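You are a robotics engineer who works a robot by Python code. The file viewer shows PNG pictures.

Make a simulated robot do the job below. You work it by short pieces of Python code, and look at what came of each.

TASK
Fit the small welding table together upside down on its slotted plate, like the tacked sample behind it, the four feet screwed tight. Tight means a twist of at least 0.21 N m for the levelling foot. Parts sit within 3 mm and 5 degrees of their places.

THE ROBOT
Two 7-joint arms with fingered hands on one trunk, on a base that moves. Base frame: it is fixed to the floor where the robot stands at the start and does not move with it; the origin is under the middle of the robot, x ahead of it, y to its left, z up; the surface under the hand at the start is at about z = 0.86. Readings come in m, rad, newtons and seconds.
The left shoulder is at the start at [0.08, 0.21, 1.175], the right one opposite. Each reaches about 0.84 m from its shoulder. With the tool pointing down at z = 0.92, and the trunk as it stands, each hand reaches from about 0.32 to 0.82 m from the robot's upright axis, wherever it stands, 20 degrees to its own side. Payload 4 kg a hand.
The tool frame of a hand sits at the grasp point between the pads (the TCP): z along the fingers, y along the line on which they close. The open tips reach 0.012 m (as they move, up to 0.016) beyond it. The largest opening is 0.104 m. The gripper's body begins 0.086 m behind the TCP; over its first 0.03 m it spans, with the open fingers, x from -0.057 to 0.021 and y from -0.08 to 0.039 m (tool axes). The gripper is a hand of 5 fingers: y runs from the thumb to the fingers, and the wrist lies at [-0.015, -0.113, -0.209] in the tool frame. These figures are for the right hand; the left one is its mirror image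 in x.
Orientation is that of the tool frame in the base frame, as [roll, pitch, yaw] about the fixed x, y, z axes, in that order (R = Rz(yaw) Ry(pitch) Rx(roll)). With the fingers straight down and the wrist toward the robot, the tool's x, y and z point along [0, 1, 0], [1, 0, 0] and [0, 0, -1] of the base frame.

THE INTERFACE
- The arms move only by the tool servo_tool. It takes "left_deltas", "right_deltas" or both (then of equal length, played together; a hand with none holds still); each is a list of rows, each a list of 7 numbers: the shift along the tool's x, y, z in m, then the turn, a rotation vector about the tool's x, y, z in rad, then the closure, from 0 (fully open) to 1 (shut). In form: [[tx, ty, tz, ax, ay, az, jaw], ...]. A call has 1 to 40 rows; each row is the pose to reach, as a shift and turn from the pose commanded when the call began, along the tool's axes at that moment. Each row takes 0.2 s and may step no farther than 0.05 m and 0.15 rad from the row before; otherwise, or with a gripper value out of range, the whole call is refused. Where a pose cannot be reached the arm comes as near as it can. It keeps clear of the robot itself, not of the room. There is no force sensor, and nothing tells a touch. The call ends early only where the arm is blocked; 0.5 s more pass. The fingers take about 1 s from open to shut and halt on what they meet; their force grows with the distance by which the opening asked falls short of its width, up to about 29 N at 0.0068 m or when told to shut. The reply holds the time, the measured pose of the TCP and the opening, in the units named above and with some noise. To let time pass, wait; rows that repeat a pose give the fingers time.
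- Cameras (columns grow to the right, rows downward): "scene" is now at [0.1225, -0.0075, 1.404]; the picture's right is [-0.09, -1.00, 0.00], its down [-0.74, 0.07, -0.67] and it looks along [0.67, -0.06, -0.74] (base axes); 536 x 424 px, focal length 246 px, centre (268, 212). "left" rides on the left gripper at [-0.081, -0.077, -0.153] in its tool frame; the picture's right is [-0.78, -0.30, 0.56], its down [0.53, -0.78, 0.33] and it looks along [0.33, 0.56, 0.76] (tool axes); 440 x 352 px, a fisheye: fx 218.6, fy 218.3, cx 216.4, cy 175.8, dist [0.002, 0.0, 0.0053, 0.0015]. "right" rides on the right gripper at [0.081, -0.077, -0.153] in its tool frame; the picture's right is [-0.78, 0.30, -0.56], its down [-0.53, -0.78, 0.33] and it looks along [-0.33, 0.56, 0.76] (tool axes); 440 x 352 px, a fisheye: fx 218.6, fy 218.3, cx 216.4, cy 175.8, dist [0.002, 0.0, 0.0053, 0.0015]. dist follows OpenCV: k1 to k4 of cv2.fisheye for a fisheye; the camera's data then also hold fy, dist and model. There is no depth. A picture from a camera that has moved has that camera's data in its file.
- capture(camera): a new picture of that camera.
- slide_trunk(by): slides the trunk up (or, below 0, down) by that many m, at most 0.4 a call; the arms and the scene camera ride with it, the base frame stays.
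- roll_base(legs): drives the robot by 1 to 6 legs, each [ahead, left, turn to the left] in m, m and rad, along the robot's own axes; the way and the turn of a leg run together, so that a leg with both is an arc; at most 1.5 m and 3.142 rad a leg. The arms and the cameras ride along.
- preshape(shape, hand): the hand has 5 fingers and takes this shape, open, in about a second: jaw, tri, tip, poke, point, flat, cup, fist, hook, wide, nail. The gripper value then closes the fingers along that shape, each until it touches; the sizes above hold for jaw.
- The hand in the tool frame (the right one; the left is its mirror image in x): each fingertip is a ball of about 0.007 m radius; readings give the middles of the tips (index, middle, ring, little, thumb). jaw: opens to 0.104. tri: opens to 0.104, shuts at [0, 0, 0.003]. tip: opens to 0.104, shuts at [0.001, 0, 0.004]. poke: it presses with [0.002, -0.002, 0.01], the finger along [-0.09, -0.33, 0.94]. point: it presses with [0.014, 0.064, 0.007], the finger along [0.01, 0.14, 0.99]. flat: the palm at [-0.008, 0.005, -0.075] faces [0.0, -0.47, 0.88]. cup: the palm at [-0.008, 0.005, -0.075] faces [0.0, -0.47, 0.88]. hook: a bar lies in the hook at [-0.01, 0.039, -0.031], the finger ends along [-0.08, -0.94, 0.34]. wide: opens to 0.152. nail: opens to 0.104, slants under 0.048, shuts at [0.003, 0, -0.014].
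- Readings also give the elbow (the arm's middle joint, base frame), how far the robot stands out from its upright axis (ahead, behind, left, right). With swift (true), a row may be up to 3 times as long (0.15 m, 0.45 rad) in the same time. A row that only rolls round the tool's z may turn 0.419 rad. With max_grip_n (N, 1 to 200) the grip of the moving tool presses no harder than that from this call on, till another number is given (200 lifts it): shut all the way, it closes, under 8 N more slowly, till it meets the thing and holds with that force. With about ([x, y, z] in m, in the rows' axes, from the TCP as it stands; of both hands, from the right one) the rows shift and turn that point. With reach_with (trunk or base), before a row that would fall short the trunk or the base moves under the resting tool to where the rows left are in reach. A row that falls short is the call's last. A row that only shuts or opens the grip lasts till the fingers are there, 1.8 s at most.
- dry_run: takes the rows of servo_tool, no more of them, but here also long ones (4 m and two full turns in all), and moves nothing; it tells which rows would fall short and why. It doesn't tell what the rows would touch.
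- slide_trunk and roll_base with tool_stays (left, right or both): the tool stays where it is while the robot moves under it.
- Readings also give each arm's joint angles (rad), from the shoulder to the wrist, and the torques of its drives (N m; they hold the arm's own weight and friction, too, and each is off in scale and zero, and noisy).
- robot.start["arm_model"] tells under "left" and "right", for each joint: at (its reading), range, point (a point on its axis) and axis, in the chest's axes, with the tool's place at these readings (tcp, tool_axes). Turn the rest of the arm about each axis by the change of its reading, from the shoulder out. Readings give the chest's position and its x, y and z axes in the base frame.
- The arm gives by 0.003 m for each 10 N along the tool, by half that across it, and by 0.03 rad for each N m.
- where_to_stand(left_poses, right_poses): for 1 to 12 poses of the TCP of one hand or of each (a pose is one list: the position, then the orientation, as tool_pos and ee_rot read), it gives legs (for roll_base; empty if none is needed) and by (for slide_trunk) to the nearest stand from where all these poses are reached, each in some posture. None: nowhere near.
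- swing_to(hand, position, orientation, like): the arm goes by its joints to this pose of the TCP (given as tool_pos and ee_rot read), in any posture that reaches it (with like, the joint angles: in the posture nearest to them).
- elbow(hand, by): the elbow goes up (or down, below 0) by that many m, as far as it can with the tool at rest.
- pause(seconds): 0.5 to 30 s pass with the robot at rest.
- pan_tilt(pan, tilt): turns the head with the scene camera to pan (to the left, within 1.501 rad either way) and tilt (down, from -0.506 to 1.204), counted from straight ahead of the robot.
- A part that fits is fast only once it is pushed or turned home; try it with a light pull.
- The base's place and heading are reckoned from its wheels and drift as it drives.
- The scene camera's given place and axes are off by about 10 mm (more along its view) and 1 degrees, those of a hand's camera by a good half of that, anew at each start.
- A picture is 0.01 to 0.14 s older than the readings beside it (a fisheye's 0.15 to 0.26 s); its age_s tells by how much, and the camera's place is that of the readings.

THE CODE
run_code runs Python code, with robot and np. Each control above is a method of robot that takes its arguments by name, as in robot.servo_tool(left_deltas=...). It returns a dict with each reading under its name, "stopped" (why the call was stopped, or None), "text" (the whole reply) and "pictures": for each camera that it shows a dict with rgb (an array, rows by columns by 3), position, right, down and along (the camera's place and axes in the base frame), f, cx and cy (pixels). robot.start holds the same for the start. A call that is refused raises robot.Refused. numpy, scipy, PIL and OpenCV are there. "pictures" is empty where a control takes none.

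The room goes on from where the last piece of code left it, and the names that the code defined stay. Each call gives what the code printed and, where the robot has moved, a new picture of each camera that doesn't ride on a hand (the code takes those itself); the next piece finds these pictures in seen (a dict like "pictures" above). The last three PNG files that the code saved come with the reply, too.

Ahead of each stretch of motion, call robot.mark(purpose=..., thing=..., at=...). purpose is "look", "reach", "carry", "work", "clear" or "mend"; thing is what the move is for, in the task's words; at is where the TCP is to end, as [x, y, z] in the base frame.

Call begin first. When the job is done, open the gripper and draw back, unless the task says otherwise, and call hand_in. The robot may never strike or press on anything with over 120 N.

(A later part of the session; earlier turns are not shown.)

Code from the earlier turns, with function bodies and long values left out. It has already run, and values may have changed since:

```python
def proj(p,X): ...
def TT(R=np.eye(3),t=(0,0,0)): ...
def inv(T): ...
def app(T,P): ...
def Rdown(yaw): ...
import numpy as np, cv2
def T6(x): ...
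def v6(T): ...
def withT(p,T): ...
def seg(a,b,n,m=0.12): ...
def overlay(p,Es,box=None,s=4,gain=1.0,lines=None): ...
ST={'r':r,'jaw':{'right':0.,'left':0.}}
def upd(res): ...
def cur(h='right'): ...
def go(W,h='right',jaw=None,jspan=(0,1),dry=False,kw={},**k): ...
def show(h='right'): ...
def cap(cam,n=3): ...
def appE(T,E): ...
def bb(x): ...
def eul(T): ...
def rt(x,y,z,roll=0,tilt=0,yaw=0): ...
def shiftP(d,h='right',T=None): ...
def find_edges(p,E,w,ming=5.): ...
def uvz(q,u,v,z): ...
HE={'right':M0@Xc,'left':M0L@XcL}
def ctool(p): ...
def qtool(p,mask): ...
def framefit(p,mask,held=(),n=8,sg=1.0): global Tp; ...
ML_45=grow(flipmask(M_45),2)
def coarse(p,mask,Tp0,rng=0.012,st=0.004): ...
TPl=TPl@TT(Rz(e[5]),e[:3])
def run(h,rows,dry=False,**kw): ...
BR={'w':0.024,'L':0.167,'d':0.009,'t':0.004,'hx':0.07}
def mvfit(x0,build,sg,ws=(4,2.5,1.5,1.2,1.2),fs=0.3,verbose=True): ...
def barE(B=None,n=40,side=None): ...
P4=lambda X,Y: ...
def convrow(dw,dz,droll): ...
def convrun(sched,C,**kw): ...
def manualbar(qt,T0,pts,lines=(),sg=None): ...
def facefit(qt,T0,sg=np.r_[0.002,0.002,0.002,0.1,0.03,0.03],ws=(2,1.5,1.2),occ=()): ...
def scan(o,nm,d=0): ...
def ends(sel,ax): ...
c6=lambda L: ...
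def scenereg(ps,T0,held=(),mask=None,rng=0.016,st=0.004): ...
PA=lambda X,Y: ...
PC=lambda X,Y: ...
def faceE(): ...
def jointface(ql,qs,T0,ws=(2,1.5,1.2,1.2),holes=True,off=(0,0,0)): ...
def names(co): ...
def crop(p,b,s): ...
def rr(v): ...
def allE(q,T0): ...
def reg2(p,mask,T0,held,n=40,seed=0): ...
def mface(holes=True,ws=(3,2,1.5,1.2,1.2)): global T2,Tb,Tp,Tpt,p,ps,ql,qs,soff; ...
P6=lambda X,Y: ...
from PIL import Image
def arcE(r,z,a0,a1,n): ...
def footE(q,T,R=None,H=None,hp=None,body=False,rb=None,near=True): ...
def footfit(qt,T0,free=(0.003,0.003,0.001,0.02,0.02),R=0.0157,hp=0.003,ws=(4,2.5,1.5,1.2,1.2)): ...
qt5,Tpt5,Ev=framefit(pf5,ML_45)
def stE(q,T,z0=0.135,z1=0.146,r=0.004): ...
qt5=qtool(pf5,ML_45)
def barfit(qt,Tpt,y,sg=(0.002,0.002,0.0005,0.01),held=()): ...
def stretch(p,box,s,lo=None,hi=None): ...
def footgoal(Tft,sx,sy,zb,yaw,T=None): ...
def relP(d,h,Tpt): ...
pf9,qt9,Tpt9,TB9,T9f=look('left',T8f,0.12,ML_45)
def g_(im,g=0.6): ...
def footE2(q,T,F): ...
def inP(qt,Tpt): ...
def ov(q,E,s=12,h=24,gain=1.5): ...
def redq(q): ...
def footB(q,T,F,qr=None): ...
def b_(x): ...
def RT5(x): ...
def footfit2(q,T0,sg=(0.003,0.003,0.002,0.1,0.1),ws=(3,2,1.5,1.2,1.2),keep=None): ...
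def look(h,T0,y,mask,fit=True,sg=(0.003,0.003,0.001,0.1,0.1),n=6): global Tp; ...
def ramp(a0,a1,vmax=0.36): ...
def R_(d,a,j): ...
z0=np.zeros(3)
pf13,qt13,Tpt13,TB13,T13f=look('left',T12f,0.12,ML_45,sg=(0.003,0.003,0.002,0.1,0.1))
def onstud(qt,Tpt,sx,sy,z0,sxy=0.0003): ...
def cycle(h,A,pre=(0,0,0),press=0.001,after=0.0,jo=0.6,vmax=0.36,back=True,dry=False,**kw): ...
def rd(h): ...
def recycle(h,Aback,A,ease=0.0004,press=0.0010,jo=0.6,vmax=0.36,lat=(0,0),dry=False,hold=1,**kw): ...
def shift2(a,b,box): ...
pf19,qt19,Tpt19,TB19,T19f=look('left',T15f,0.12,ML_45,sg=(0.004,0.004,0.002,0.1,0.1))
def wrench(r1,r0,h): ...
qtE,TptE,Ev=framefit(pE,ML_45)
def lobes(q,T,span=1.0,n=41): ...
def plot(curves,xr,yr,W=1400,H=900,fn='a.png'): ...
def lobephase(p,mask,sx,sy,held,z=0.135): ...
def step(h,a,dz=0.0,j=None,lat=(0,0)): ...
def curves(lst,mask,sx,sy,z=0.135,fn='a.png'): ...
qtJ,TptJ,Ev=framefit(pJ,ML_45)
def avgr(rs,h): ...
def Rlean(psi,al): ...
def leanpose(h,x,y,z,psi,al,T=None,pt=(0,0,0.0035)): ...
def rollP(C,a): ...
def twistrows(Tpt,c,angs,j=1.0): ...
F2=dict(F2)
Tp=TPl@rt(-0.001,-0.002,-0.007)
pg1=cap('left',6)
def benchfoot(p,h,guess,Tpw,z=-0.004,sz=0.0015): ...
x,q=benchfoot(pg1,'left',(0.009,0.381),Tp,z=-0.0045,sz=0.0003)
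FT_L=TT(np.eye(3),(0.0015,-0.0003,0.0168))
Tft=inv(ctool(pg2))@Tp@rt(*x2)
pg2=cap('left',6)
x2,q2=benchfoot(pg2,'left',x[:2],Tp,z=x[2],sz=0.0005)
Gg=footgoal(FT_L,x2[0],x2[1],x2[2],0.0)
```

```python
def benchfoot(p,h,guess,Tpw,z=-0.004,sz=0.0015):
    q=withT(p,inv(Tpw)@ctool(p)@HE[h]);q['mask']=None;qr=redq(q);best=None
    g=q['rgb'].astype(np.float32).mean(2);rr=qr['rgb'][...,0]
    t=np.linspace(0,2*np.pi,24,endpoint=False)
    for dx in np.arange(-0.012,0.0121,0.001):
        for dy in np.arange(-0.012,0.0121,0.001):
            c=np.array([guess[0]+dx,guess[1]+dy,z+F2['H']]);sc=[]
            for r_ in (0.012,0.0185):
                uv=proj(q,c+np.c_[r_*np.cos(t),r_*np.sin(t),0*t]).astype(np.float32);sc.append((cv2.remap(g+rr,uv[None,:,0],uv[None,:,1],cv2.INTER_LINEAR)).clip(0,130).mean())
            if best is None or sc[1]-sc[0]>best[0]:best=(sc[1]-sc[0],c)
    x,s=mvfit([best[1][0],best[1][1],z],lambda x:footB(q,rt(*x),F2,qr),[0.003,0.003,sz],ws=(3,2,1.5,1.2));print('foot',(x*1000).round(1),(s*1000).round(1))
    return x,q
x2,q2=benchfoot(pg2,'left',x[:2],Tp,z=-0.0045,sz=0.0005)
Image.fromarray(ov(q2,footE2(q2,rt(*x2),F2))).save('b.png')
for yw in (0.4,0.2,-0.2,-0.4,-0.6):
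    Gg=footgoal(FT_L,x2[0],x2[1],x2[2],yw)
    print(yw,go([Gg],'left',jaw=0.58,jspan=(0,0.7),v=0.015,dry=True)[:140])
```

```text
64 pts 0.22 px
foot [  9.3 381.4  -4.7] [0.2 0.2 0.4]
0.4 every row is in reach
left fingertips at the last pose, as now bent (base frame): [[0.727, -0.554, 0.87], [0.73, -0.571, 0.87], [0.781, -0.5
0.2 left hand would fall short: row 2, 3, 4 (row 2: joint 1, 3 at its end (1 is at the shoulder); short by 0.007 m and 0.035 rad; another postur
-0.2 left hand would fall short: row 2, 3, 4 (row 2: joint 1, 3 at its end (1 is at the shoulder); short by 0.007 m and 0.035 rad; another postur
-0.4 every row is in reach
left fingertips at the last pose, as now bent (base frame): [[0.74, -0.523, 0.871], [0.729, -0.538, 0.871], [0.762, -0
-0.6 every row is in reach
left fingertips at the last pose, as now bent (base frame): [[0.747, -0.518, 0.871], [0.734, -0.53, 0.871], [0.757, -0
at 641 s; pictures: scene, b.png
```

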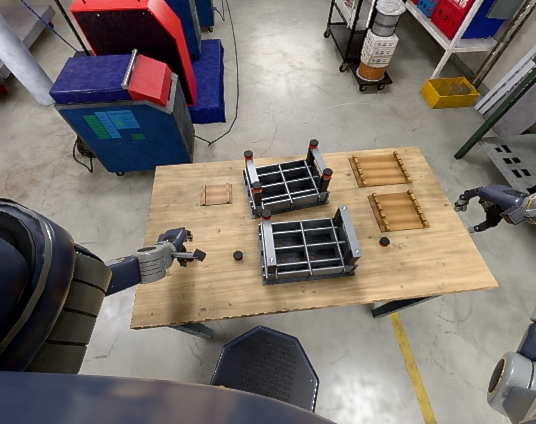

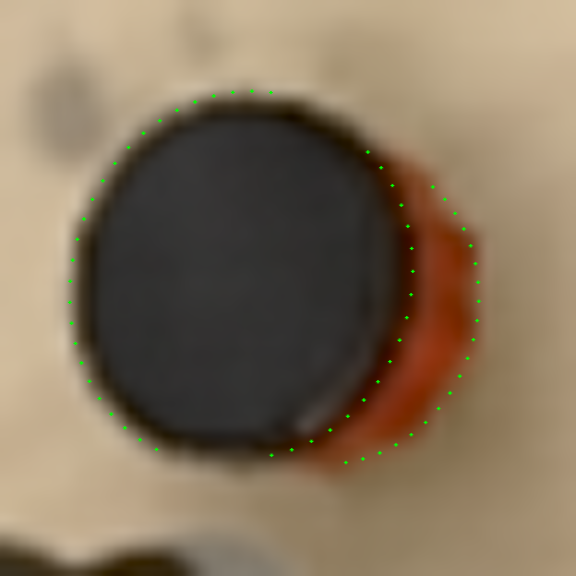

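```python
Gg=footgoal(FT_L,x2[0],x2[1],x2[2],0.45)
TpR=TPl@rt(0.004,-0.004,-0.0075)
def dryP(h,Ws):
    C=cur(h);rows=[[float(v) for v in v6(inv(C)@w_)]+[0.6] for w_ in Ws];t=robot.dry_run(**{h+'_deltas':rows})['text'];return t.split('\n')[0][:260]
Wc=[Gg,shiftP(np.array([0,0,0.10]),'left',Gg),Tp@TT(Rdown(0.5),(0.0,0.27,0.2)),TpR@TT(Rdown(0.6),(-0.06,0.0,0.21)),TpR@TT(Rdown(0.6),(-0.07,-0.12,0.193))]
for y0 in (0.7,0.4):
  for y1 in (-2.4,-2.8,-3.2):
    print(y0,y1,dryP('left',Wc+[TpR@TT(Rdown(y),(-0.07,-0.12,0.156)) for y in np.linspace(y0,y1,6)]+[TpR@TT(Rdown(y),(-0.07,-0.12,0.156)) for y in np.linspace(y1,y0,6)[1:]]))
```

```text
0.7 -2.4 every row is in reach
0.7 -2.8 every row is in reach
0.7 -3.2 left hand would fall short: row 11, 12 (row 11: joint 4 at its end (1 is at the shoulder); short by 0.002 m and 2.042 rad; another posture of the arm reaches the last pose; with reach_with the robot looks for a place from which the rows are in reach)
0.4 -2.4 every row is in reach
0.4 -2.8 every row is in reach
0.4 -3.2 left hand would fall short: row 11, 12 (row 11: joint 4 at its end (1 is at the shoulder); short by 0.001 m and 2.042 rad; another posture of the arm reaches the last pose; with reach_with the robot looks for a place from which the rows are in reach)
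at 641 s; pictures: scene
```

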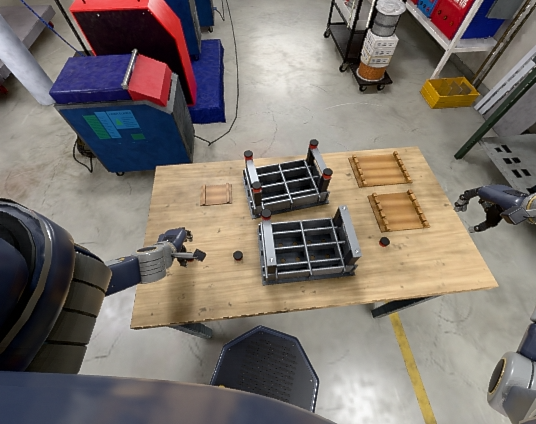

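```python
go([Gg],'left',jaw=0.58,jspan=(0,0.7),v=0.015,nmin=5);show('left')
pg3=cap('left',6);x3,q3=benchfoot(pg3,'left',x2[:2],Tp,z=x2[2],sz=0.001)
Tft=inv(ctool(pg3))@Tp@rt(*x3);print('in tool',(Tft[:3,3]*1000).round(1))
Image.fromarray(overlay(q3,[footE2(q3,rt(*x3),F2)],(180,160,280,265),9,1.5)).save('b.png')
```

```text
left P: [  7.7 377.8   5.8] rpy [ 0.23  0.61 25.95] open 43.4 q [ 1.8   0.79 -2.56  1.59 -0.26 -1.01  1.88] tau [ 0.6  6.4  2.7  4.7 -0.7 -0.4  0. ] elbow [-0.23  0.56  0.37] t 642.7
63 pts 0.26 px
foot [  8.1 381.3  -4.9] [0.1 0.4 0.5]
in tool [ 1.2  0.2 16.2]
at 643 s; pictures: scene, b.png
```

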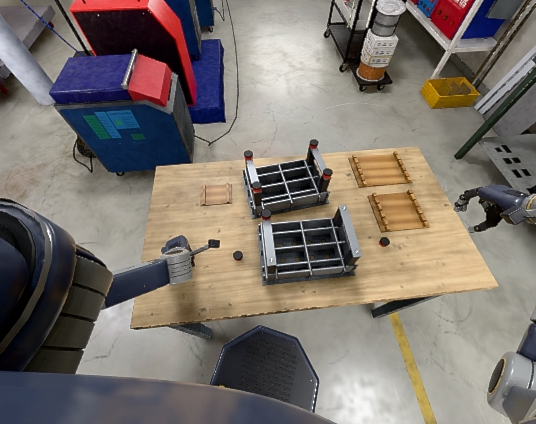

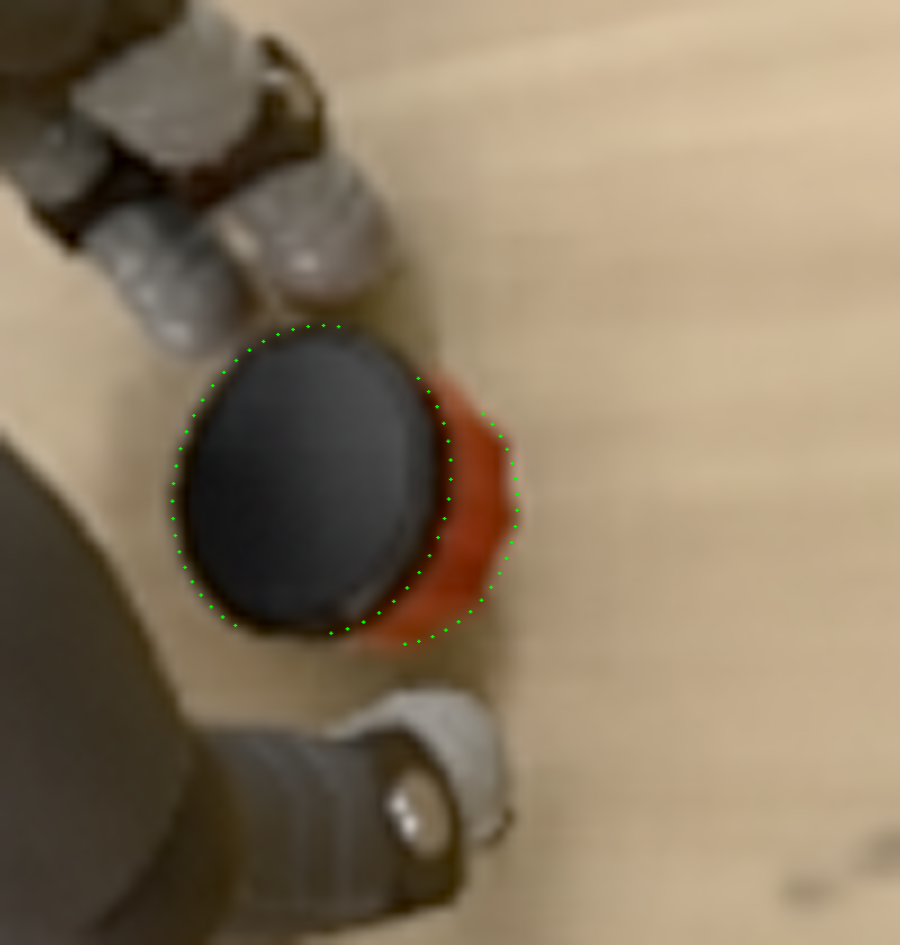

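```python
run('left',[R_(z0,0,1.0),R_(z0,0,1.0)],max_grip_n=12);rd('left')
ft=np.array(ST['r']['left_fingertips'])[[0,1,4]]
ok=abs(ft[0,1]-ft[1,1])<0.0035 and 0.019<ST['r']['left_gripper_width']<0.028
pg4=cap('left',5);qt=qtool(pg4,None);Th,s=footfit2(qt,Tft,sg=(0.003,0.003,0.0005,0.05,0.05));print((Th[:3,3]*1000).round(1),Th[:3,2].round(3))
if ok:
    Hs=footgoal(Th,-0.07,-0.12,0.175,0.65,TpR)
    robot.mark(purpose='carry',thing='levelling foot',at=Hs[:3,3].round(3).tolist())
    C=cur('left')
    W=[shiftP(np.array([0,-0.005,0.07]),'left',C),Tp@TT(Rdown(0.5),(0.0,0.27,0.205)),TpR@TT(Rdown(0.6),(-0.05,0.0,0.215)),shiftP(np.array([0,0.02,0.015]),'left',Hs),Hs,Hs]
    t=go(W[:-1],'left',v=0.045,dry=True);print(t[:100])
    if t.startswith('every'):
        go(W[:-1],'left',v=0.045);show('left');rd('left')
        pg5=cap('left',8);Image.fromarray(crop(pg5,(0,0,440,352),2.5)).save('a.png')
```

```text
tips [[-8.4, 17.7, 2.9], [8.0, 18.6, 4.5], [1.9, -21.0, 3.8]] tau [0.69, 6.68, 2.77, 4.41, -0.74, -0.4, 0.1] w 0.0234
[ 2.5 -1.1 16.4] [-0.011 -0.01  -1.   ]
every row is in reach
left fingertips at the last pose, as now bent (base frame): [[0.908, -0.071, 1
off target (tool axes) [-0.0026 -0.0014  0.0009  0.0016 -0.006  -0.0019]
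left P: [ -63.1 -128.3  183. ] rpy [-0.34  0.09 37.35] open 22.4 q [-1.05  0.9   0.12  0.68 -0.69 -1.83  1.94] tau [ 0.8 14.5 -0.6  5.9 -0.8 -0.3  0. ] elbow [-0.23  0.11  0.37] t 649.0
tips [[-9.2, 16.0, 3.5], [9.1, 16.8, 2.6], [-0.2, -20.1, 2.6]] tau [0.8, 14.46, -0.56, 5.9, -0.81, -0.34, 0.05] w 0.0224
at 649 s; pictures: scene, a.png
```

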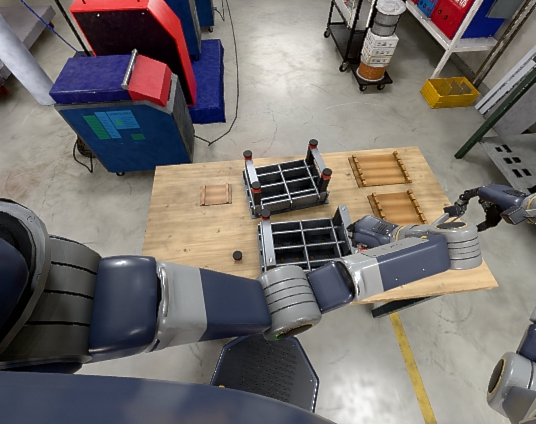

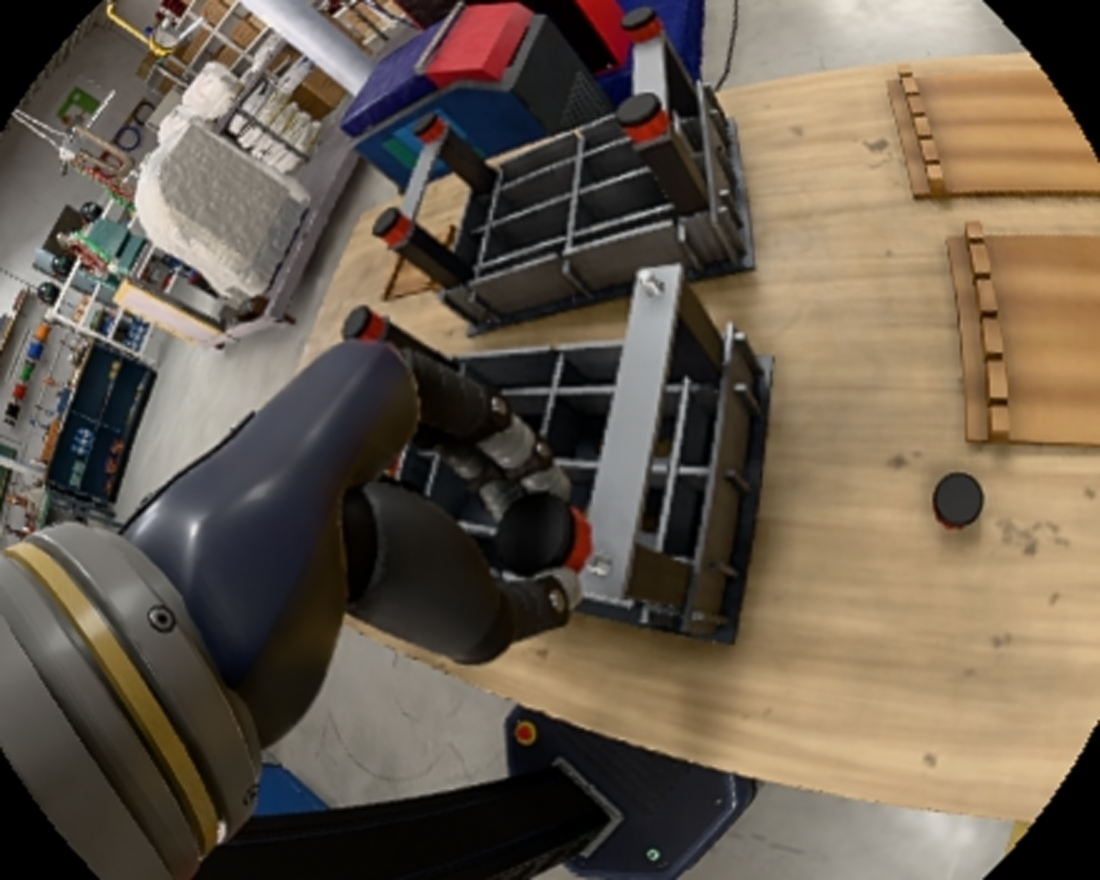

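```python
Tp=coarse(pg5,ML_45,TpR,rng=0.008,st=0.004);qg5,Tg5,Ev=framefit(pg5,ML_45)
def barS(q,T,w,L,t=0.004):
    c=app(inv(T),q['position']);a=L/2;b=w/2;o=[]
    for s in(-1,1):
        z=0 if s*c[1]>b+0.01 else t
        o.append(seg((-a,s*b,z),(a,s*b,z),40,0.02)[:,:6] if z else seg((-0.055,s*b,z),(0.055,s*b,z),30,0.02)[:,:6])
        z=0 if s*c[0]>a+0.01 else t
        o.append(seg((s*a,-b,z),(s*a,b,z),10,0.12)[:,:6])
    return appE(T,np.vstack(o))
VW=[(qt5,Tpt5,0.12),(qt13,Tpt13,0.12),(qt19,Tpt19,0.12),(qtJ,TptJ,0.12),(qt9,Tpt9,0.12),(qtE,TptE,0.12),(qg5,Tg5,-0.12)]
QS=[]
for qt,Tpt,y in VW:
    q=inP(qt,Tpt);q['mask']=ML_45;QS.append((q,y))
def b_(x): return [(q,barS(q,rt(x[3+3*i],y+x[4+3*i],0.129+x[2],0,0,x[5+3*i]),x[0],x[1])) for i,(q,y) in enumerate(QS)]
x,s=mvfit([0.0245,0.1675,0]+[0,0,0]*len(QS),b_,[0.001,0.002,0.001]+[0.0015,0.0015,0.01]*len(QS),ws=(2.5,1.5,1.2,1.2))
print((x*1000).round(1),(s*1000).round(1))
BW,BL,BZ=x[0],x[1],0.129+x[2]
```

```text
coarse 903 239 0.44
frame 978 pts 0.34 px [ 4.  -4.4 -7.7 -8.  -6.7 -0.3]
481 pts 0.21 px
[ 25.  168.3   1.1   0.8   0.8  -1.    0.3   0.7  -1.3  -0.6  -0.8   8.1  -0.4   0.2   4.3   2.2   1.4   2.6   0.7  -0.8   3.9   0.2   0.4  -8.6] [0.1 0.6 0.7 0.3 0.4 2.  0.3 0.4 2.7 0.2 0.2 1.5 0.2 0.1 1.3 0.2 0.1 1.4 0.5 0.5 2.5 0.3 0.4 2.5]
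at 649 s; pictures: none, as the robot has not moved
```

```python
def barfit2(qt,Tpt,y,mask,verbose=True):
    q=inP(qt,Tpt);q['mask']=mask
    x,s=mvfit([0,0,0,0],lambda x:[(q,barS(q,rt(x[0],y+x[1],BZ+x[2],0,0,x[3]),BW,BL))],[0.0015,0.0015,0.0005,0.015],ws=(2.5,1.5,1.2,1.2),verbose=False)
    T=rt(x[0],y+x[1],BZ+x[2],0,0,x[3])
    if verbose: print('bar',(x*1000).round(1),(s*1000).round(1),'holes',(app(T,np.array([[0.07,0,0.004],[-0.07,0,0.004]]))*1000).round(1).tolist())
    return T
TBg=barfit2(qg5,Tg5,-0.12,ML_45);qg5['mask']=None
Th,s=footfit2(qg5,Th,sg=(0.003,0.003,0.0005,0.05,0.05));print((Th[:3,3]*1000).round(1),Th[:3,2].round(3),'in P',(app(inv(Tg5),Th[:3,3])*1000).round(1))
hole=app(TBg,np.array([-0.07,0,0.004]))
q_=dict(qg5);q_['rgb']=np.clip((qg5['rgb']-50)*1.9,0,255)
Es=[appE(Tg5@TBg,barE(dict(BR,w=BW,L=BL))),stE(qg5,Tg5@rt(hole[0],hole[1],0),z0=0.135,z1=0.1465),footE2(qg5,Th,F2)]
Image.fromarray(np.hstack([overlay(q_,Es,(222,210,258,246),22,1.0),overlay(q_,[],(222,210,258,246),22,1.0)])).save('b.png')
```

```text
bar [ 0.2  0.4  0.  -9. ] [0.3 0.2 0.4 2.5] holes [[70.2, -120.3, 134.1], [-69.8, -119.0, 134.1]]
[ 2.2  0.2 16.2] [-0.05  -0.014 -0.999] in P [ -68.2 -121.5  173.5]
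at 649 s; pictures: b.png
```

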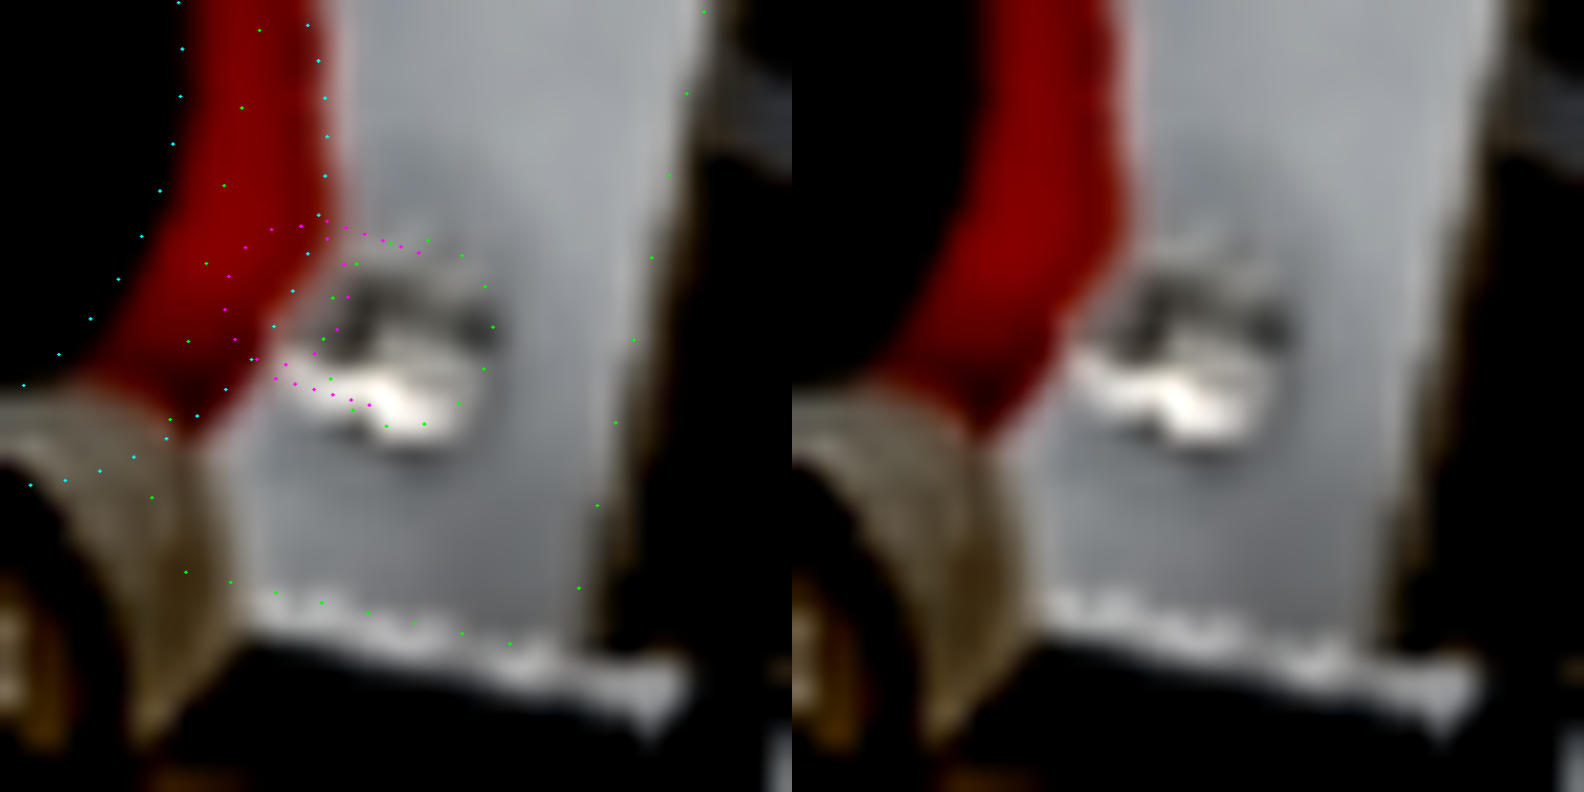

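```python
def look(h,T0,y,mask,fit=True,sg=(0.003,0.003,0.0005,0.05,0.05),n=6):
    global Tp
    p=cap(h,n);qt,Tpt,Ev=framefit(p,mask)
    TB=barfit2(qt,Tpt,y,mask);qt['mask']=None
    Tf=footfit2(qt,T0,sg)[0] if fit else T0
    A=inv(Tpt)
    print('foot in tool',(Tf[:3,3]*1000).round(1),Tf[:3,2].round(3),'in P',(app(A,Tf[:3,3])*1000).round(1),'axis',(A[:3,:3]@Tf[:3,2]).round(3),'tool in P',(A[:3,3]*1000).round(1),(-A[:3,2]).round(3))
    Es=[appE(Tpt@TB,barE(dict(BR,w=BW,L=BL))),footE2(qt,Tf,F2)]
    box=(190,185,270,255) if h=='left' else (163,185,243,255)
    Image.fromarray(np.hstack([overlay(qt,Es,box,10,1.3),overlay(qt,[],box,10,1.3)])).save('b.png')
    return p,qt,Tpt,TB,Tf
SNR=(-0.0704,-0.1191)
Trel=cur('left')@Tg5     # plate as seen from the present pose
G=footgoal(Th,*SNR,0.1490,0.65,Trel);print(eul(inv(cur('left'))@G))
go([G],'left',v=0.012);show('left')
pg6,qg6,Tg6,TB6,Th6=look('left',Th,-0.12,ML_45);r_free=dict(ST['r'])
```

```text
[ 3.3 -0.3 24.5  1.  -4.9  0.8]
off target (tool axes) [ 0.0029  0.0026 -0.0007 -0.001   0.0049 -0.0008]
left P: [ -64.9 -122.1  159.2] rpy [-0.34  0.09 37.35] open 22.1 q [-1.05  0.88  0.12  0.64 -0.68 -1.78  1.97] tau [ 0.7 15.3 -0.4  5.3 -0.9 -0.5  0.1] elbow [-0.23  0.12  0.37] t 650.9
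frame 967 pts 0.31 px [ 6.2 -1.2 -7.2 -4.5 -7.7  0. ]
bar [ 0.1  0.1  0.3 -5.4] [0.5 0.3 0.5 2.4] holes [[70.1, -120.3, 134.4], [-69.9, -119.5, 134.4]]
foot in tool [ 2.2 -0.5 15.9] [-0.06  -0.004 -0.998] in P [ -70.8 -119.4  149.9] axis [ 0.033 -0.052  0.998] tool in P [ -69.  -120.9  165.8] [ 0.001 -0.002  1.   ]
at 651 s; pictures: scene, b.png
```

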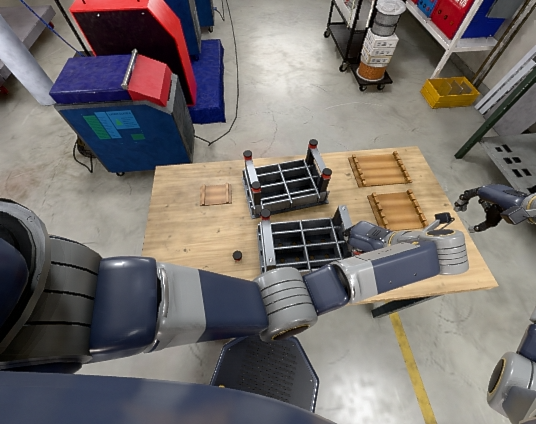

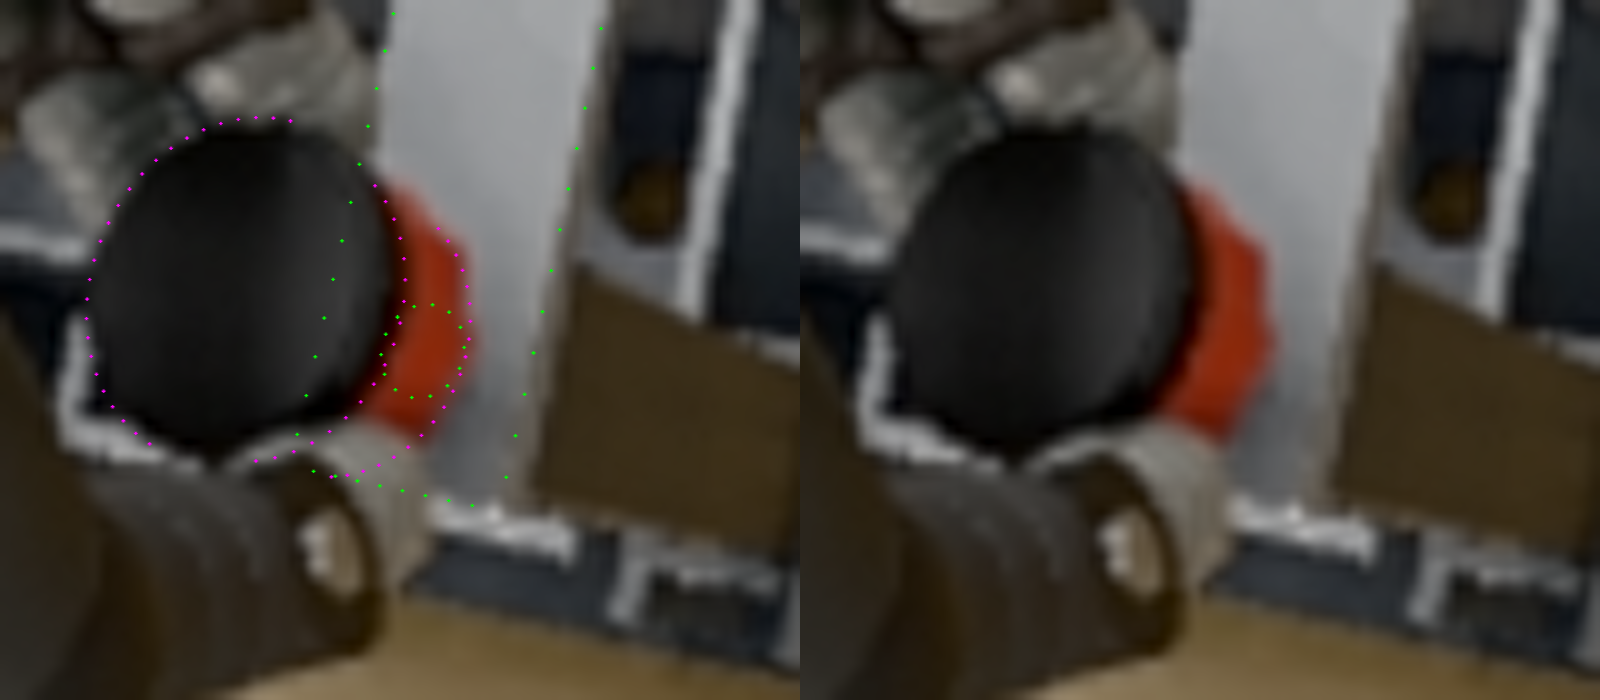

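```python
robot.mark(purpose='work',thing='levelling foot',at=(Tp@np.array([-0.07,-0.12,0.155,1]))[:3].round(3).tolist())
d=relP((0.0003,0,0),'left',Tg6)
rows=[R_(d+[0,0,z],a,1) for z,a in [(0.002,0),(0.004,0.02),(0.0055,0.1),(0.007,0.22),(0.008,0.35),(0.009,0.48),(0.0095,0.58),(0.0095,0.6)]]
run('left',rows);show('left');rd('left')
pg7,qg7,Tg7,TB7,Th7=look('left',Th6,-0.12,ML_45,sg=(0.003,0.003,0.0005,0.1,0.1))
```

```text
left P: [ -63.9 -122.6  148.9] rpy [-0.34 -0.49  2.97] open 20.7 q [-1.01  0.6  -0.01  1.05 -0.65 -1.56  1.44] tau [ 0.7 12.8 -0.1  6.6 -1.  -0.   0.1] elbow [-0.23  0.19  0.32] t 652.9
tips [[-7.2, 16.0, 3.8], [8.2, 16.4, 4.5], [0.1, -21.4, 3.3]] tau [0.74, 12.76, -0.09, 6.59, -1.02, -0.03, 0.13] w 0.0207
frame 1033 pts 0.29 px [ 5.7 -3.7 -8.8 -8.1 -3.3 -2.5]
bar [ -0.5   2.1   0.7 -13.6] [0.3 0.2 0.4 4.3] holes [[69.5, -118.8, 134.8], [-70.5, -116.9, 134.8]]
foot in tool [ 1.4 -0.7 16. ] [-0.002 -0.022 -1.   ] in P [ -70.5 -118.8  139.9] axis [-0.031 -0.005  1.   ] tool in P [ -69.8 -120.2  155.9] [-0.01  -0.002  1.   ]
at 653 s; pictures: scene, b.png
```

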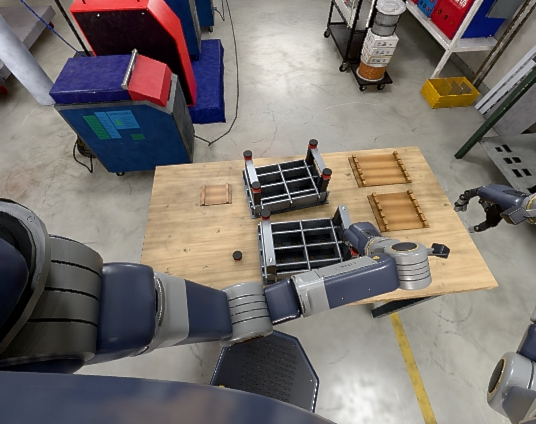

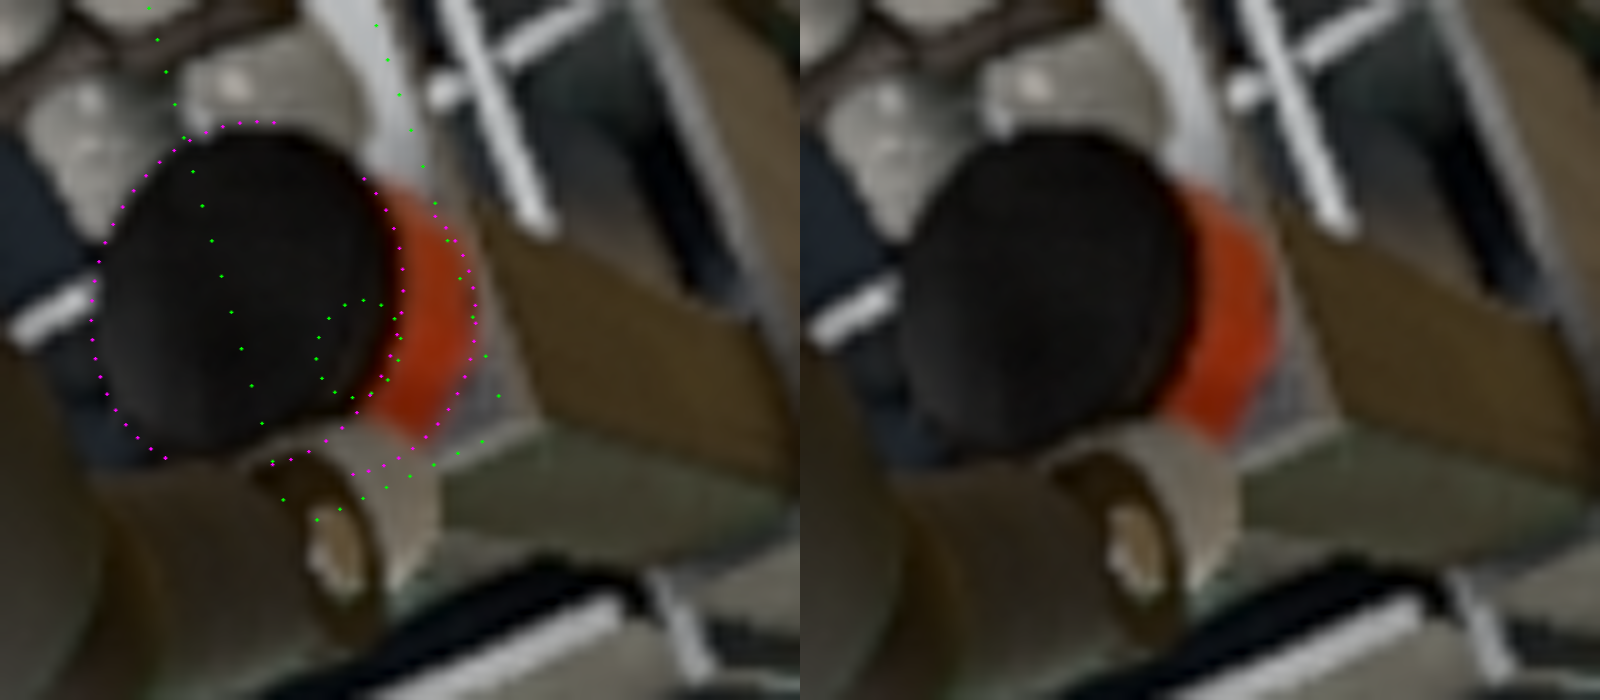

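```python
pz=np.array([0,0,0.0035]);ez=np.array([0,0,0.0002])
rows=[R_(pz*0.6,0.05,1),R_(pz,0.16,1)]+[R_(pz,a,1) for a in ramp(0.16,2.8,0.33)]+[R_(pz*0.3,2.8,1),R_(pz*0.3,2.8,0.58),R_(ez,2.7,0.58)]+[R_(ez,a,0.58) for a in ramp(2.7,-0.58,0.40)]+[R_(ez,-0.6,0.58)]
run('left',rows,dry=True);run('left',rows);show('left')
TURN={'NR':2.7}
Tp=TPl@rt(0.006,-0.002,-0.0075)
pg8,qg8,Tg8,TB8,Th8=look('left',Tg6@rt(0,0,0)@rt(-0.0704,-0.1192,0.138) if False else TT(Th7[:3,:3],(0.0015,-0.0005,0.0175)),-0.12,ML_45,sg=(0.003,0.003,0.002,0.05,0.05))
onstud(qg8,Tg8,*app(TB8,np.array([-0.07,0,0]))[:2],0.138)
```

```text
26 every row is in reach
left fingertips at the last pose, as now bent (base frame): [[0.911, -0.074, 1.016], [0.917, -0.089, 1.015], [0.944, -0.095, 1.085], [0.951, -0.104, 1.09], [0.947, -0.064, 1.016]]
left P: [ -64.6 -122.7  150.6] rpy [-0.8  -0.09 37.24] open 44.0 q [-1.13  0.89  0.38  0.61 -0.9  -1.7   1.94] tau [ 0.7 14.8 -0.8  5.2 -0.7 -0.5  0.1] elbow [-0.25  0.11  0.37] t 659.2
frame 896 pts 0.30 px [ 1.3  0.2 -7.1 -4.6 -7.1 24.3]
bar [ 0.5  0.3  0.5 -2.2] [0.5 0.3 0.4 2.3] holes [[70.5, -119.9, 134.6], [-69.5, -119.6, 134.6]]
foot in tool [ 1.3 -3.4 16.3] [-0.033 -0.008 -0.999] in P [ -70.7 -121.4  140.7] axis [ 0.008 -0.03   1.   ] tool in P [ -67.2 -120.4  157.1] [-0.004  0.002  1.   ]
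on stud [ -70.26 -119.6   137.02] [0.12 0.28 0.5 ]
at 659 s; pictures: scene, b.png
```

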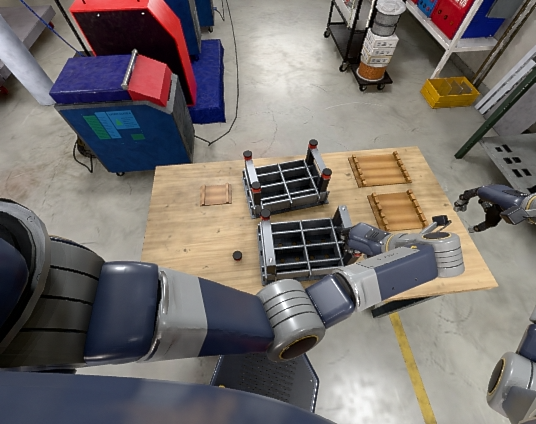

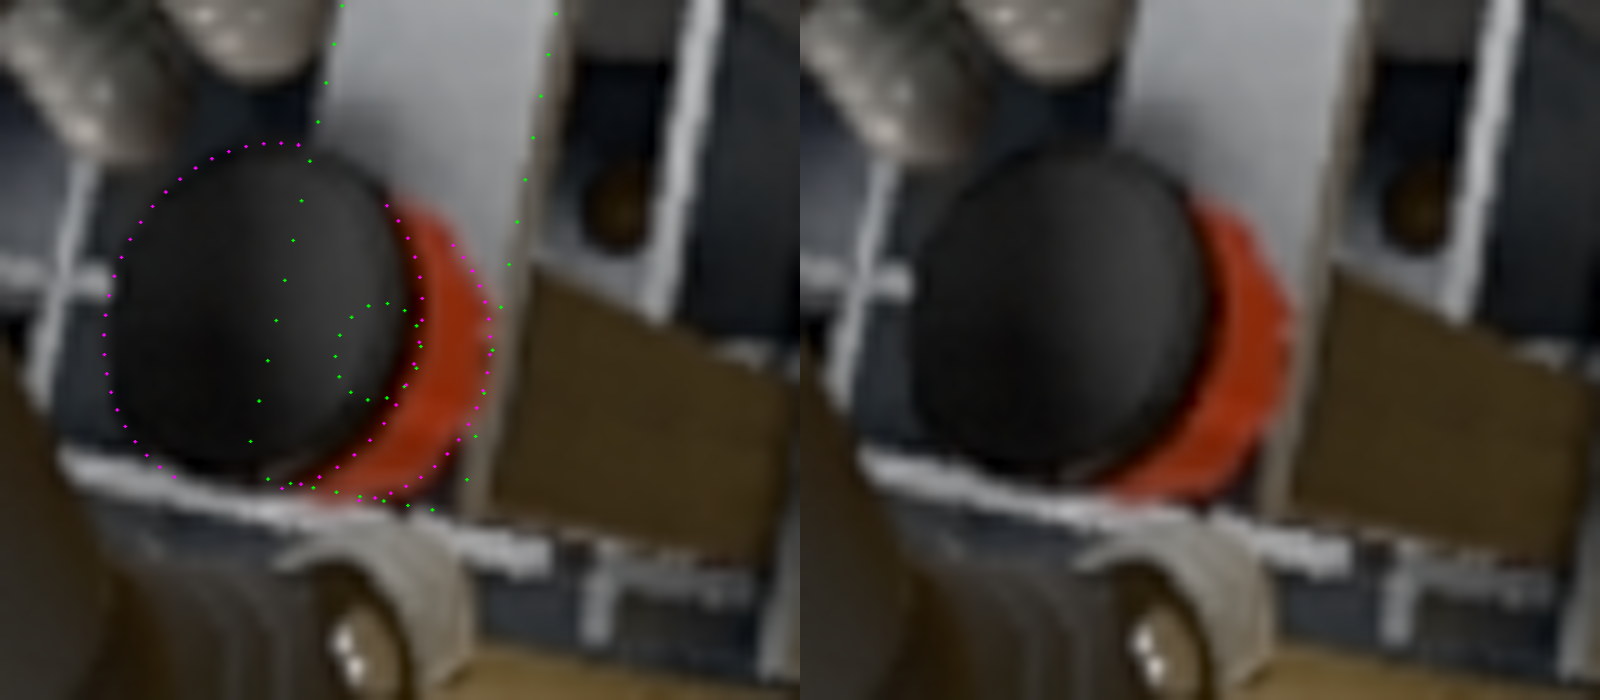

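```python
def cyclerows(A,pre=(0,0,0),press=0.0009,after=0.0004,jo=0.58,vmax=0.36):
    pre=np.array(pre,float);p2=pre+[0,0,press];p3=pre+[0,0,after];rows=[]
    if np.abs(pre).max()>0: rows.append(R_(pre,0,jo+0.03))
    rows+=[R_(pre,0,1.0),R_(p2,0.08,1.0)]+[R_(p2,a,1.0) for a in ramp(0.08,A,vmax)]
    rows+=[R_(p2,A,jo)]+[R_(p3,A-0.1,jo)]+[R_(p3,a,jo) for a in ramp(A-0.1,0.02,0.40)]+[R_(p3,0,jo)]
    return rows
def safe(h,rows,**kw):
    t=robot.dry_run(**{h+'_deltas':rows})['text']
    if not t.startswith('every'): raise RuntimeError(t[:300])
    run(h,rows,**kw)
def height(h,sx,y,mask,z0):
    global Tp
    p=cap(h,6);qt,Tpt,Ev=framefit(p,mask);TB=barfit2(qt,Tpt,y,mask);qt['mask']=None
    x=onstud(qt,Tpt,*app(TB,np.array([sx,0,0]))[:2],z0);A=inv(Tpt)
    print('GAP %.2f'%((x[2]-TB[2,3]-0.0033)*1000),'tool in P',(A[:3,3]*1000).round(1),'foot in tool',(app(Tpt,x)*1000).round(1))
    box=(190,185,270,255) if h=='left' else (163,185,243,255)
    Image.fromarray(overlay(qt,[appE(Tpt@TB,barE(dict(BR,w=BW,L=BL))),footE2(qt,Tpt@rt(*x),F2)],box,9,1.3)).save('b.png')
    return p,Tpt,x
safe('left',cyclerows(3.45,pre=relP((-0.0015,-0.0003,-0.0012),'left',Tg8)),max_grip_n=10);TURN['NR']+=3.45;show('left')
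pg9,Tg9,xg9=height('left',-0.07,-0.12,ML_45,0.137)
safe('left',cyclerows(3.45));TURN['NR']+=3.45;show('left')
pg10,Tg10,xg10=height('left',-0.07,-0.12,ML_45,0.136)
```

```text
left P: [ -67.  -122.3  148.5] rpy [-0.52 -0.09 37.35] open 43.2 q [-1.21  0.93  0.66  0.6  -1.13 -1.64  1.92] tau [ 1.1 15.4 -1.8  5.1 -1.  -0.4  0.1] elbow [-0.28  0.1   0.38] t 666.4
frame 934 pts 0.33 px [ 1.8 -2.4 -7.8 -2.1 -2.6  5.4]
bar [ 1.   0.4  0.5 -1.4] [0.5 0.3 0.4 2.4] holes [[71.0, -119.7, 134.6], [-69.0, -119.5, 134.6]]
on stud [ -69.83 -119.51  135.6 ] [0.13 0.28 0.49]
GAP 1.68 tool in P [ -68.6 -119.9  155.3] foot in tool [ 1.1 -0.8 19.7]
left P: [ -65.9 -123.1  148.4] rpy [-0.69 -0.38 37.41] open 43.1 q [-1.22  0.93  0.7   0.6  -1.17 -1.63  1.92] tau [ 1.1 15.5 -1.8  4.6 -0.8 -0.3  0.1] elbow [-0.28  0.11  0.38] t 673.5
frame 929 pts 0.30 px [ 2.2 -1.2 -8.  -4.2 -5.  10.8]
bar [0.8 0.3 0.5 3. ] [0.4 0.3 0.4 2.2] holes [[70.8, -119.4, 134.6], [-69.2, -119.9, 134.6]]
on stud [ -70.18 -119.8   135.05] [0.12 0.28 0.49]
GAP 1.12 tool in P [ -68.7 -120.1  154.1] foot in tool [ 1.3 -1.2 19.1]
at 673 s; pictures: scene, b.png
```

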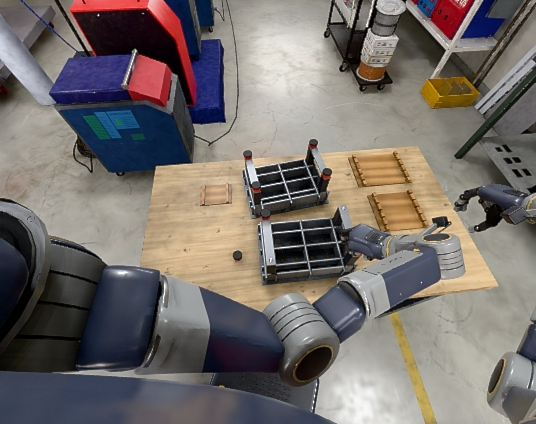

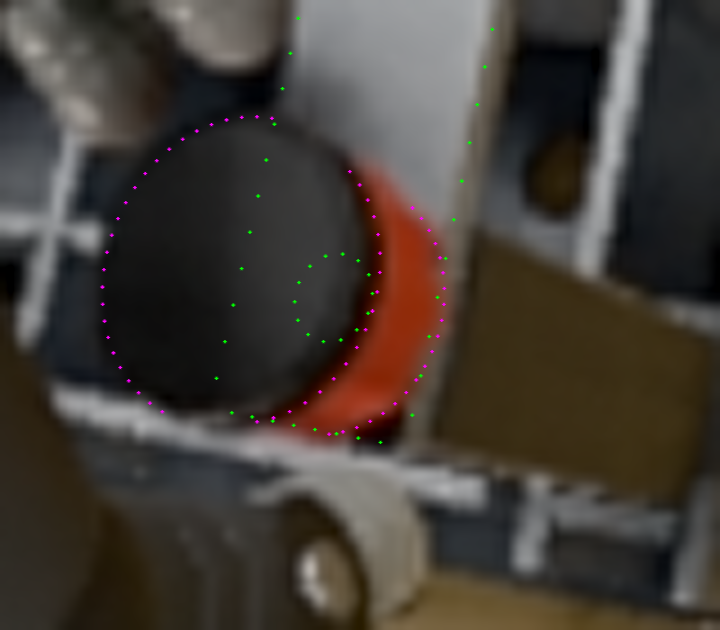

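```python
def strokerows(A,pre=(0,0,0),press=0.0007,vmax=0.36):
    pre=np.array(pre,float);p2=pre+[0,0,press];rows=[]
    if np.abs(pre).max()>0: rows.append(R_(pre,0,0.61))
    return rows+[R_(pre,0,1.0),R_(p2,0.08,1.0)]+[R_(p2,a,1.0) for a in ramp(0.08,A-0.02,vmax)]+[R_(p2,A,1.0)]
safe('left',strokerows(3.45),max_grip_n=9);TURN['NR']+=3.45;show('left');rd('left')
Tp=TPl@rt(0.004,-0.004,-0.008)
pg11=cap('left',6);Tp=coarse(pg11,ML_45,Tp,rng=0.004,st=0.004)
pg11,Tg11,xg11=height('left',-0.07,-0.12,ML_45,0.135)
Image.fromarray(crop(pg11,(0,0,440,352),2.5)).save('a.png')
```

```text
left P: [ -65.9 -123.9  146.7] rpy [   0.34    0.09 -160.45] open 22.7 q [-0.67  0.92  0.33  0.55  0.34 -1.66 -1.93] tau [ 1.5 15.9  0.4  5.4  0.6 -0.5  0.1] elbow [-0.15  0.13  0.38] t 677.4
tips [[-9.2, 15.7, 4.5], [7.8, 15.8, 2.8], [1.6, -22.1, 2.9]] tau [1.54, 15.93, 0.39, 5.41, 0.57, -0.5, 0.1] w 0.0227
coarse 1505 376 0.31
frame 1080 pts 0.24 px [ 1.4 -3.3 -7.5  6.6  2.5 -1.3]
bar [ -0.7  -0.5   0.1 -15.4] [0.3 0.3 0.5 3.1] holes [[69.3, -121.6, 134.2], [-70.7, -119.4, 134.2]]
on stud [ -70.4  -119.56  131.03] [0.19 0.25 0.46]
GAP -2.43 tool in P [ -70.  -116.9  153.6] foot in tool [ 2.   1.2 22.6]
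at 677 s; pictures: scene, b.png, a.png
```

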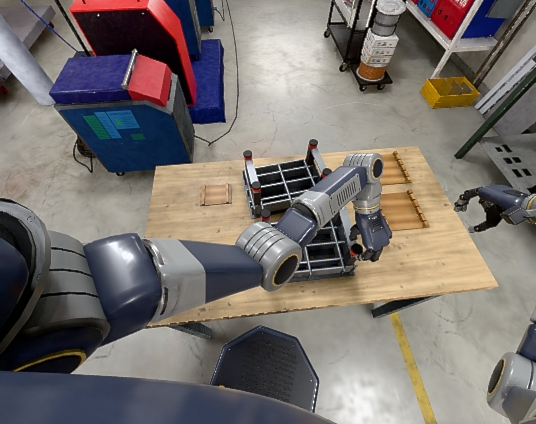

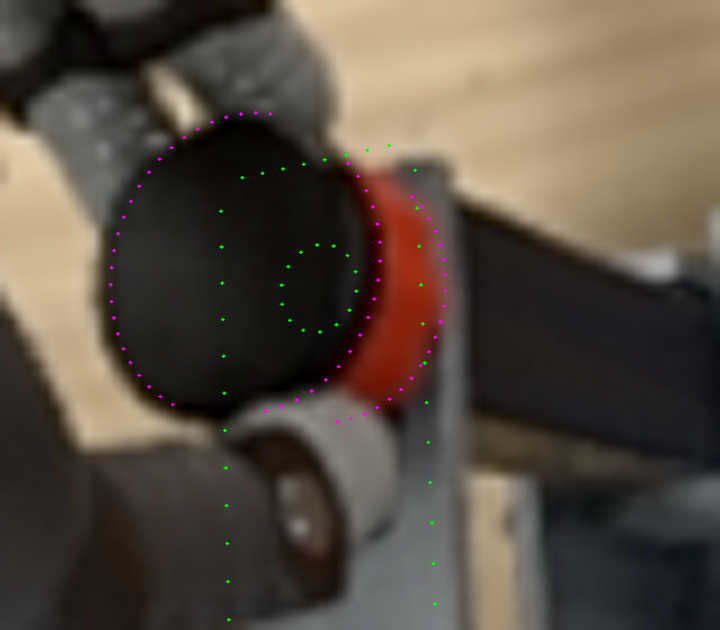

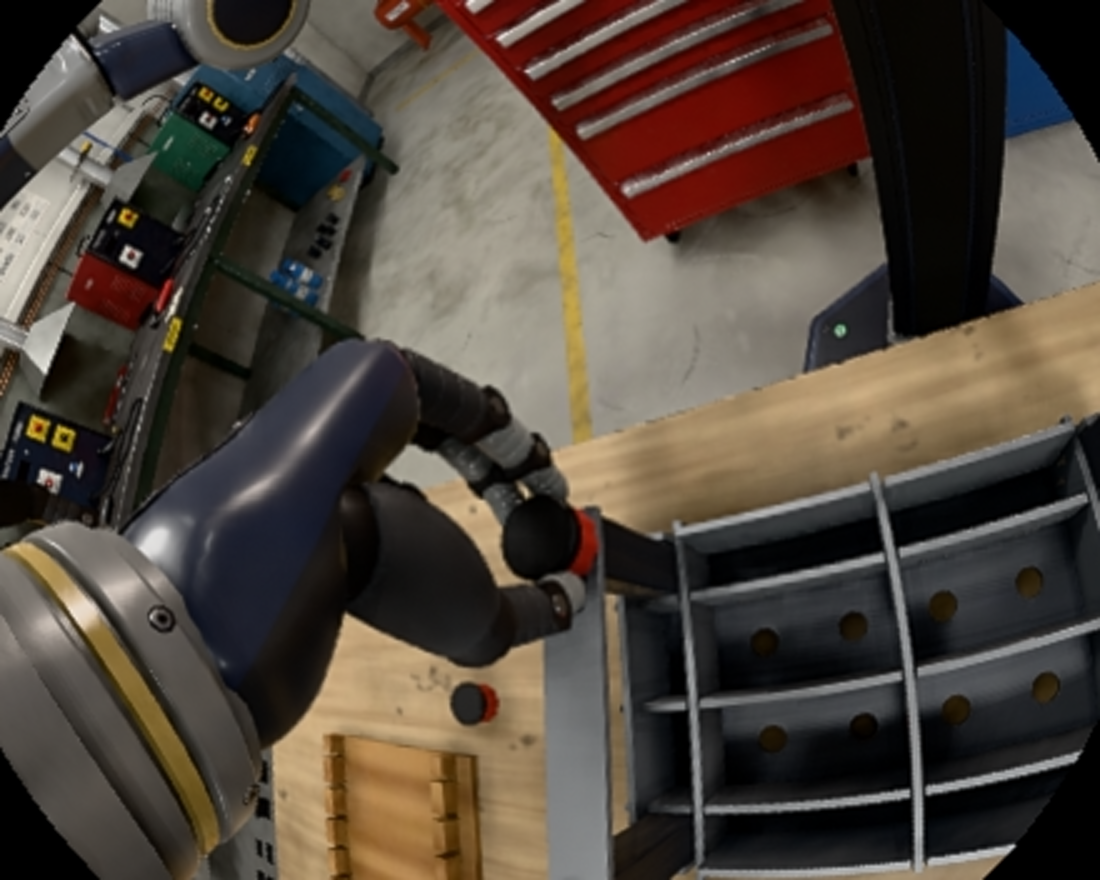

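```python
def barfit2(qt,Tpt,y,mask,verbose=True):
    q=inP(qt,Tpt);q['mask']=mask;best=None
    for y0,a0 in [(0,0),(0.002,0),(-0.002,0),(0,-0.025),(0.001,0.015)]:
        x,s=mvfit([0,y0,0,a0],lambda x:[(q,barS(q,rt(x[0],y+x[1],BZ+x[2],0,0,x[3]),BW,BL))],[0.0015,0.002,0.0004,0.02],ws=(2,1.5,1.2),verbose=False)
        T=rt(x[0],y+x[1],BZ+x[2],0,0,x[3]);E=barS(q,T,BW,BL);m,n,ok,g=find_edges(q,E,1.2);e=((proj(q,E[:,:3])-m)*n).sum(1)
        sc=(np.sqrt(np.minimum(g,60))*np.exp(-0.5*(e/0.5)**2))[ok].sum()
        if best is None or sc>best[0]:best=(sc,x,s,T)
    sc,x,s,T=best
    if verbose: print('bar',(x*1000).round(1),(s*1000).round(1),'holes',(app(T,np.array([[0.07,0,0.004],[-0.07,0,0.004]]))*1000).round(1).tolist())
    return T
pg11,Tg11,xg11=height('left',-0.07,-0.12,ML_45,0.135)
```

```text
frame 1069 pts 0.24 px [ 1.4 -3.3 -7.5  7.4  2.8 -1.3]
bar [ -0.6   1.8   0.1 -14.7] [0.3 0.2 0.4 2.6] holes [[69.4, -119.3, 134.2], [-70.6, -117.2, 134.2]]
on stud [ -69.18 -117.59  135.2 ] [0.18 0.24 0.44]
GAP 1.68 tool in P [ -70.1 -116.8  153.6] foot in tool [ 0.7 -0.6 18.4]
at 677 s; pictures: b.png
```

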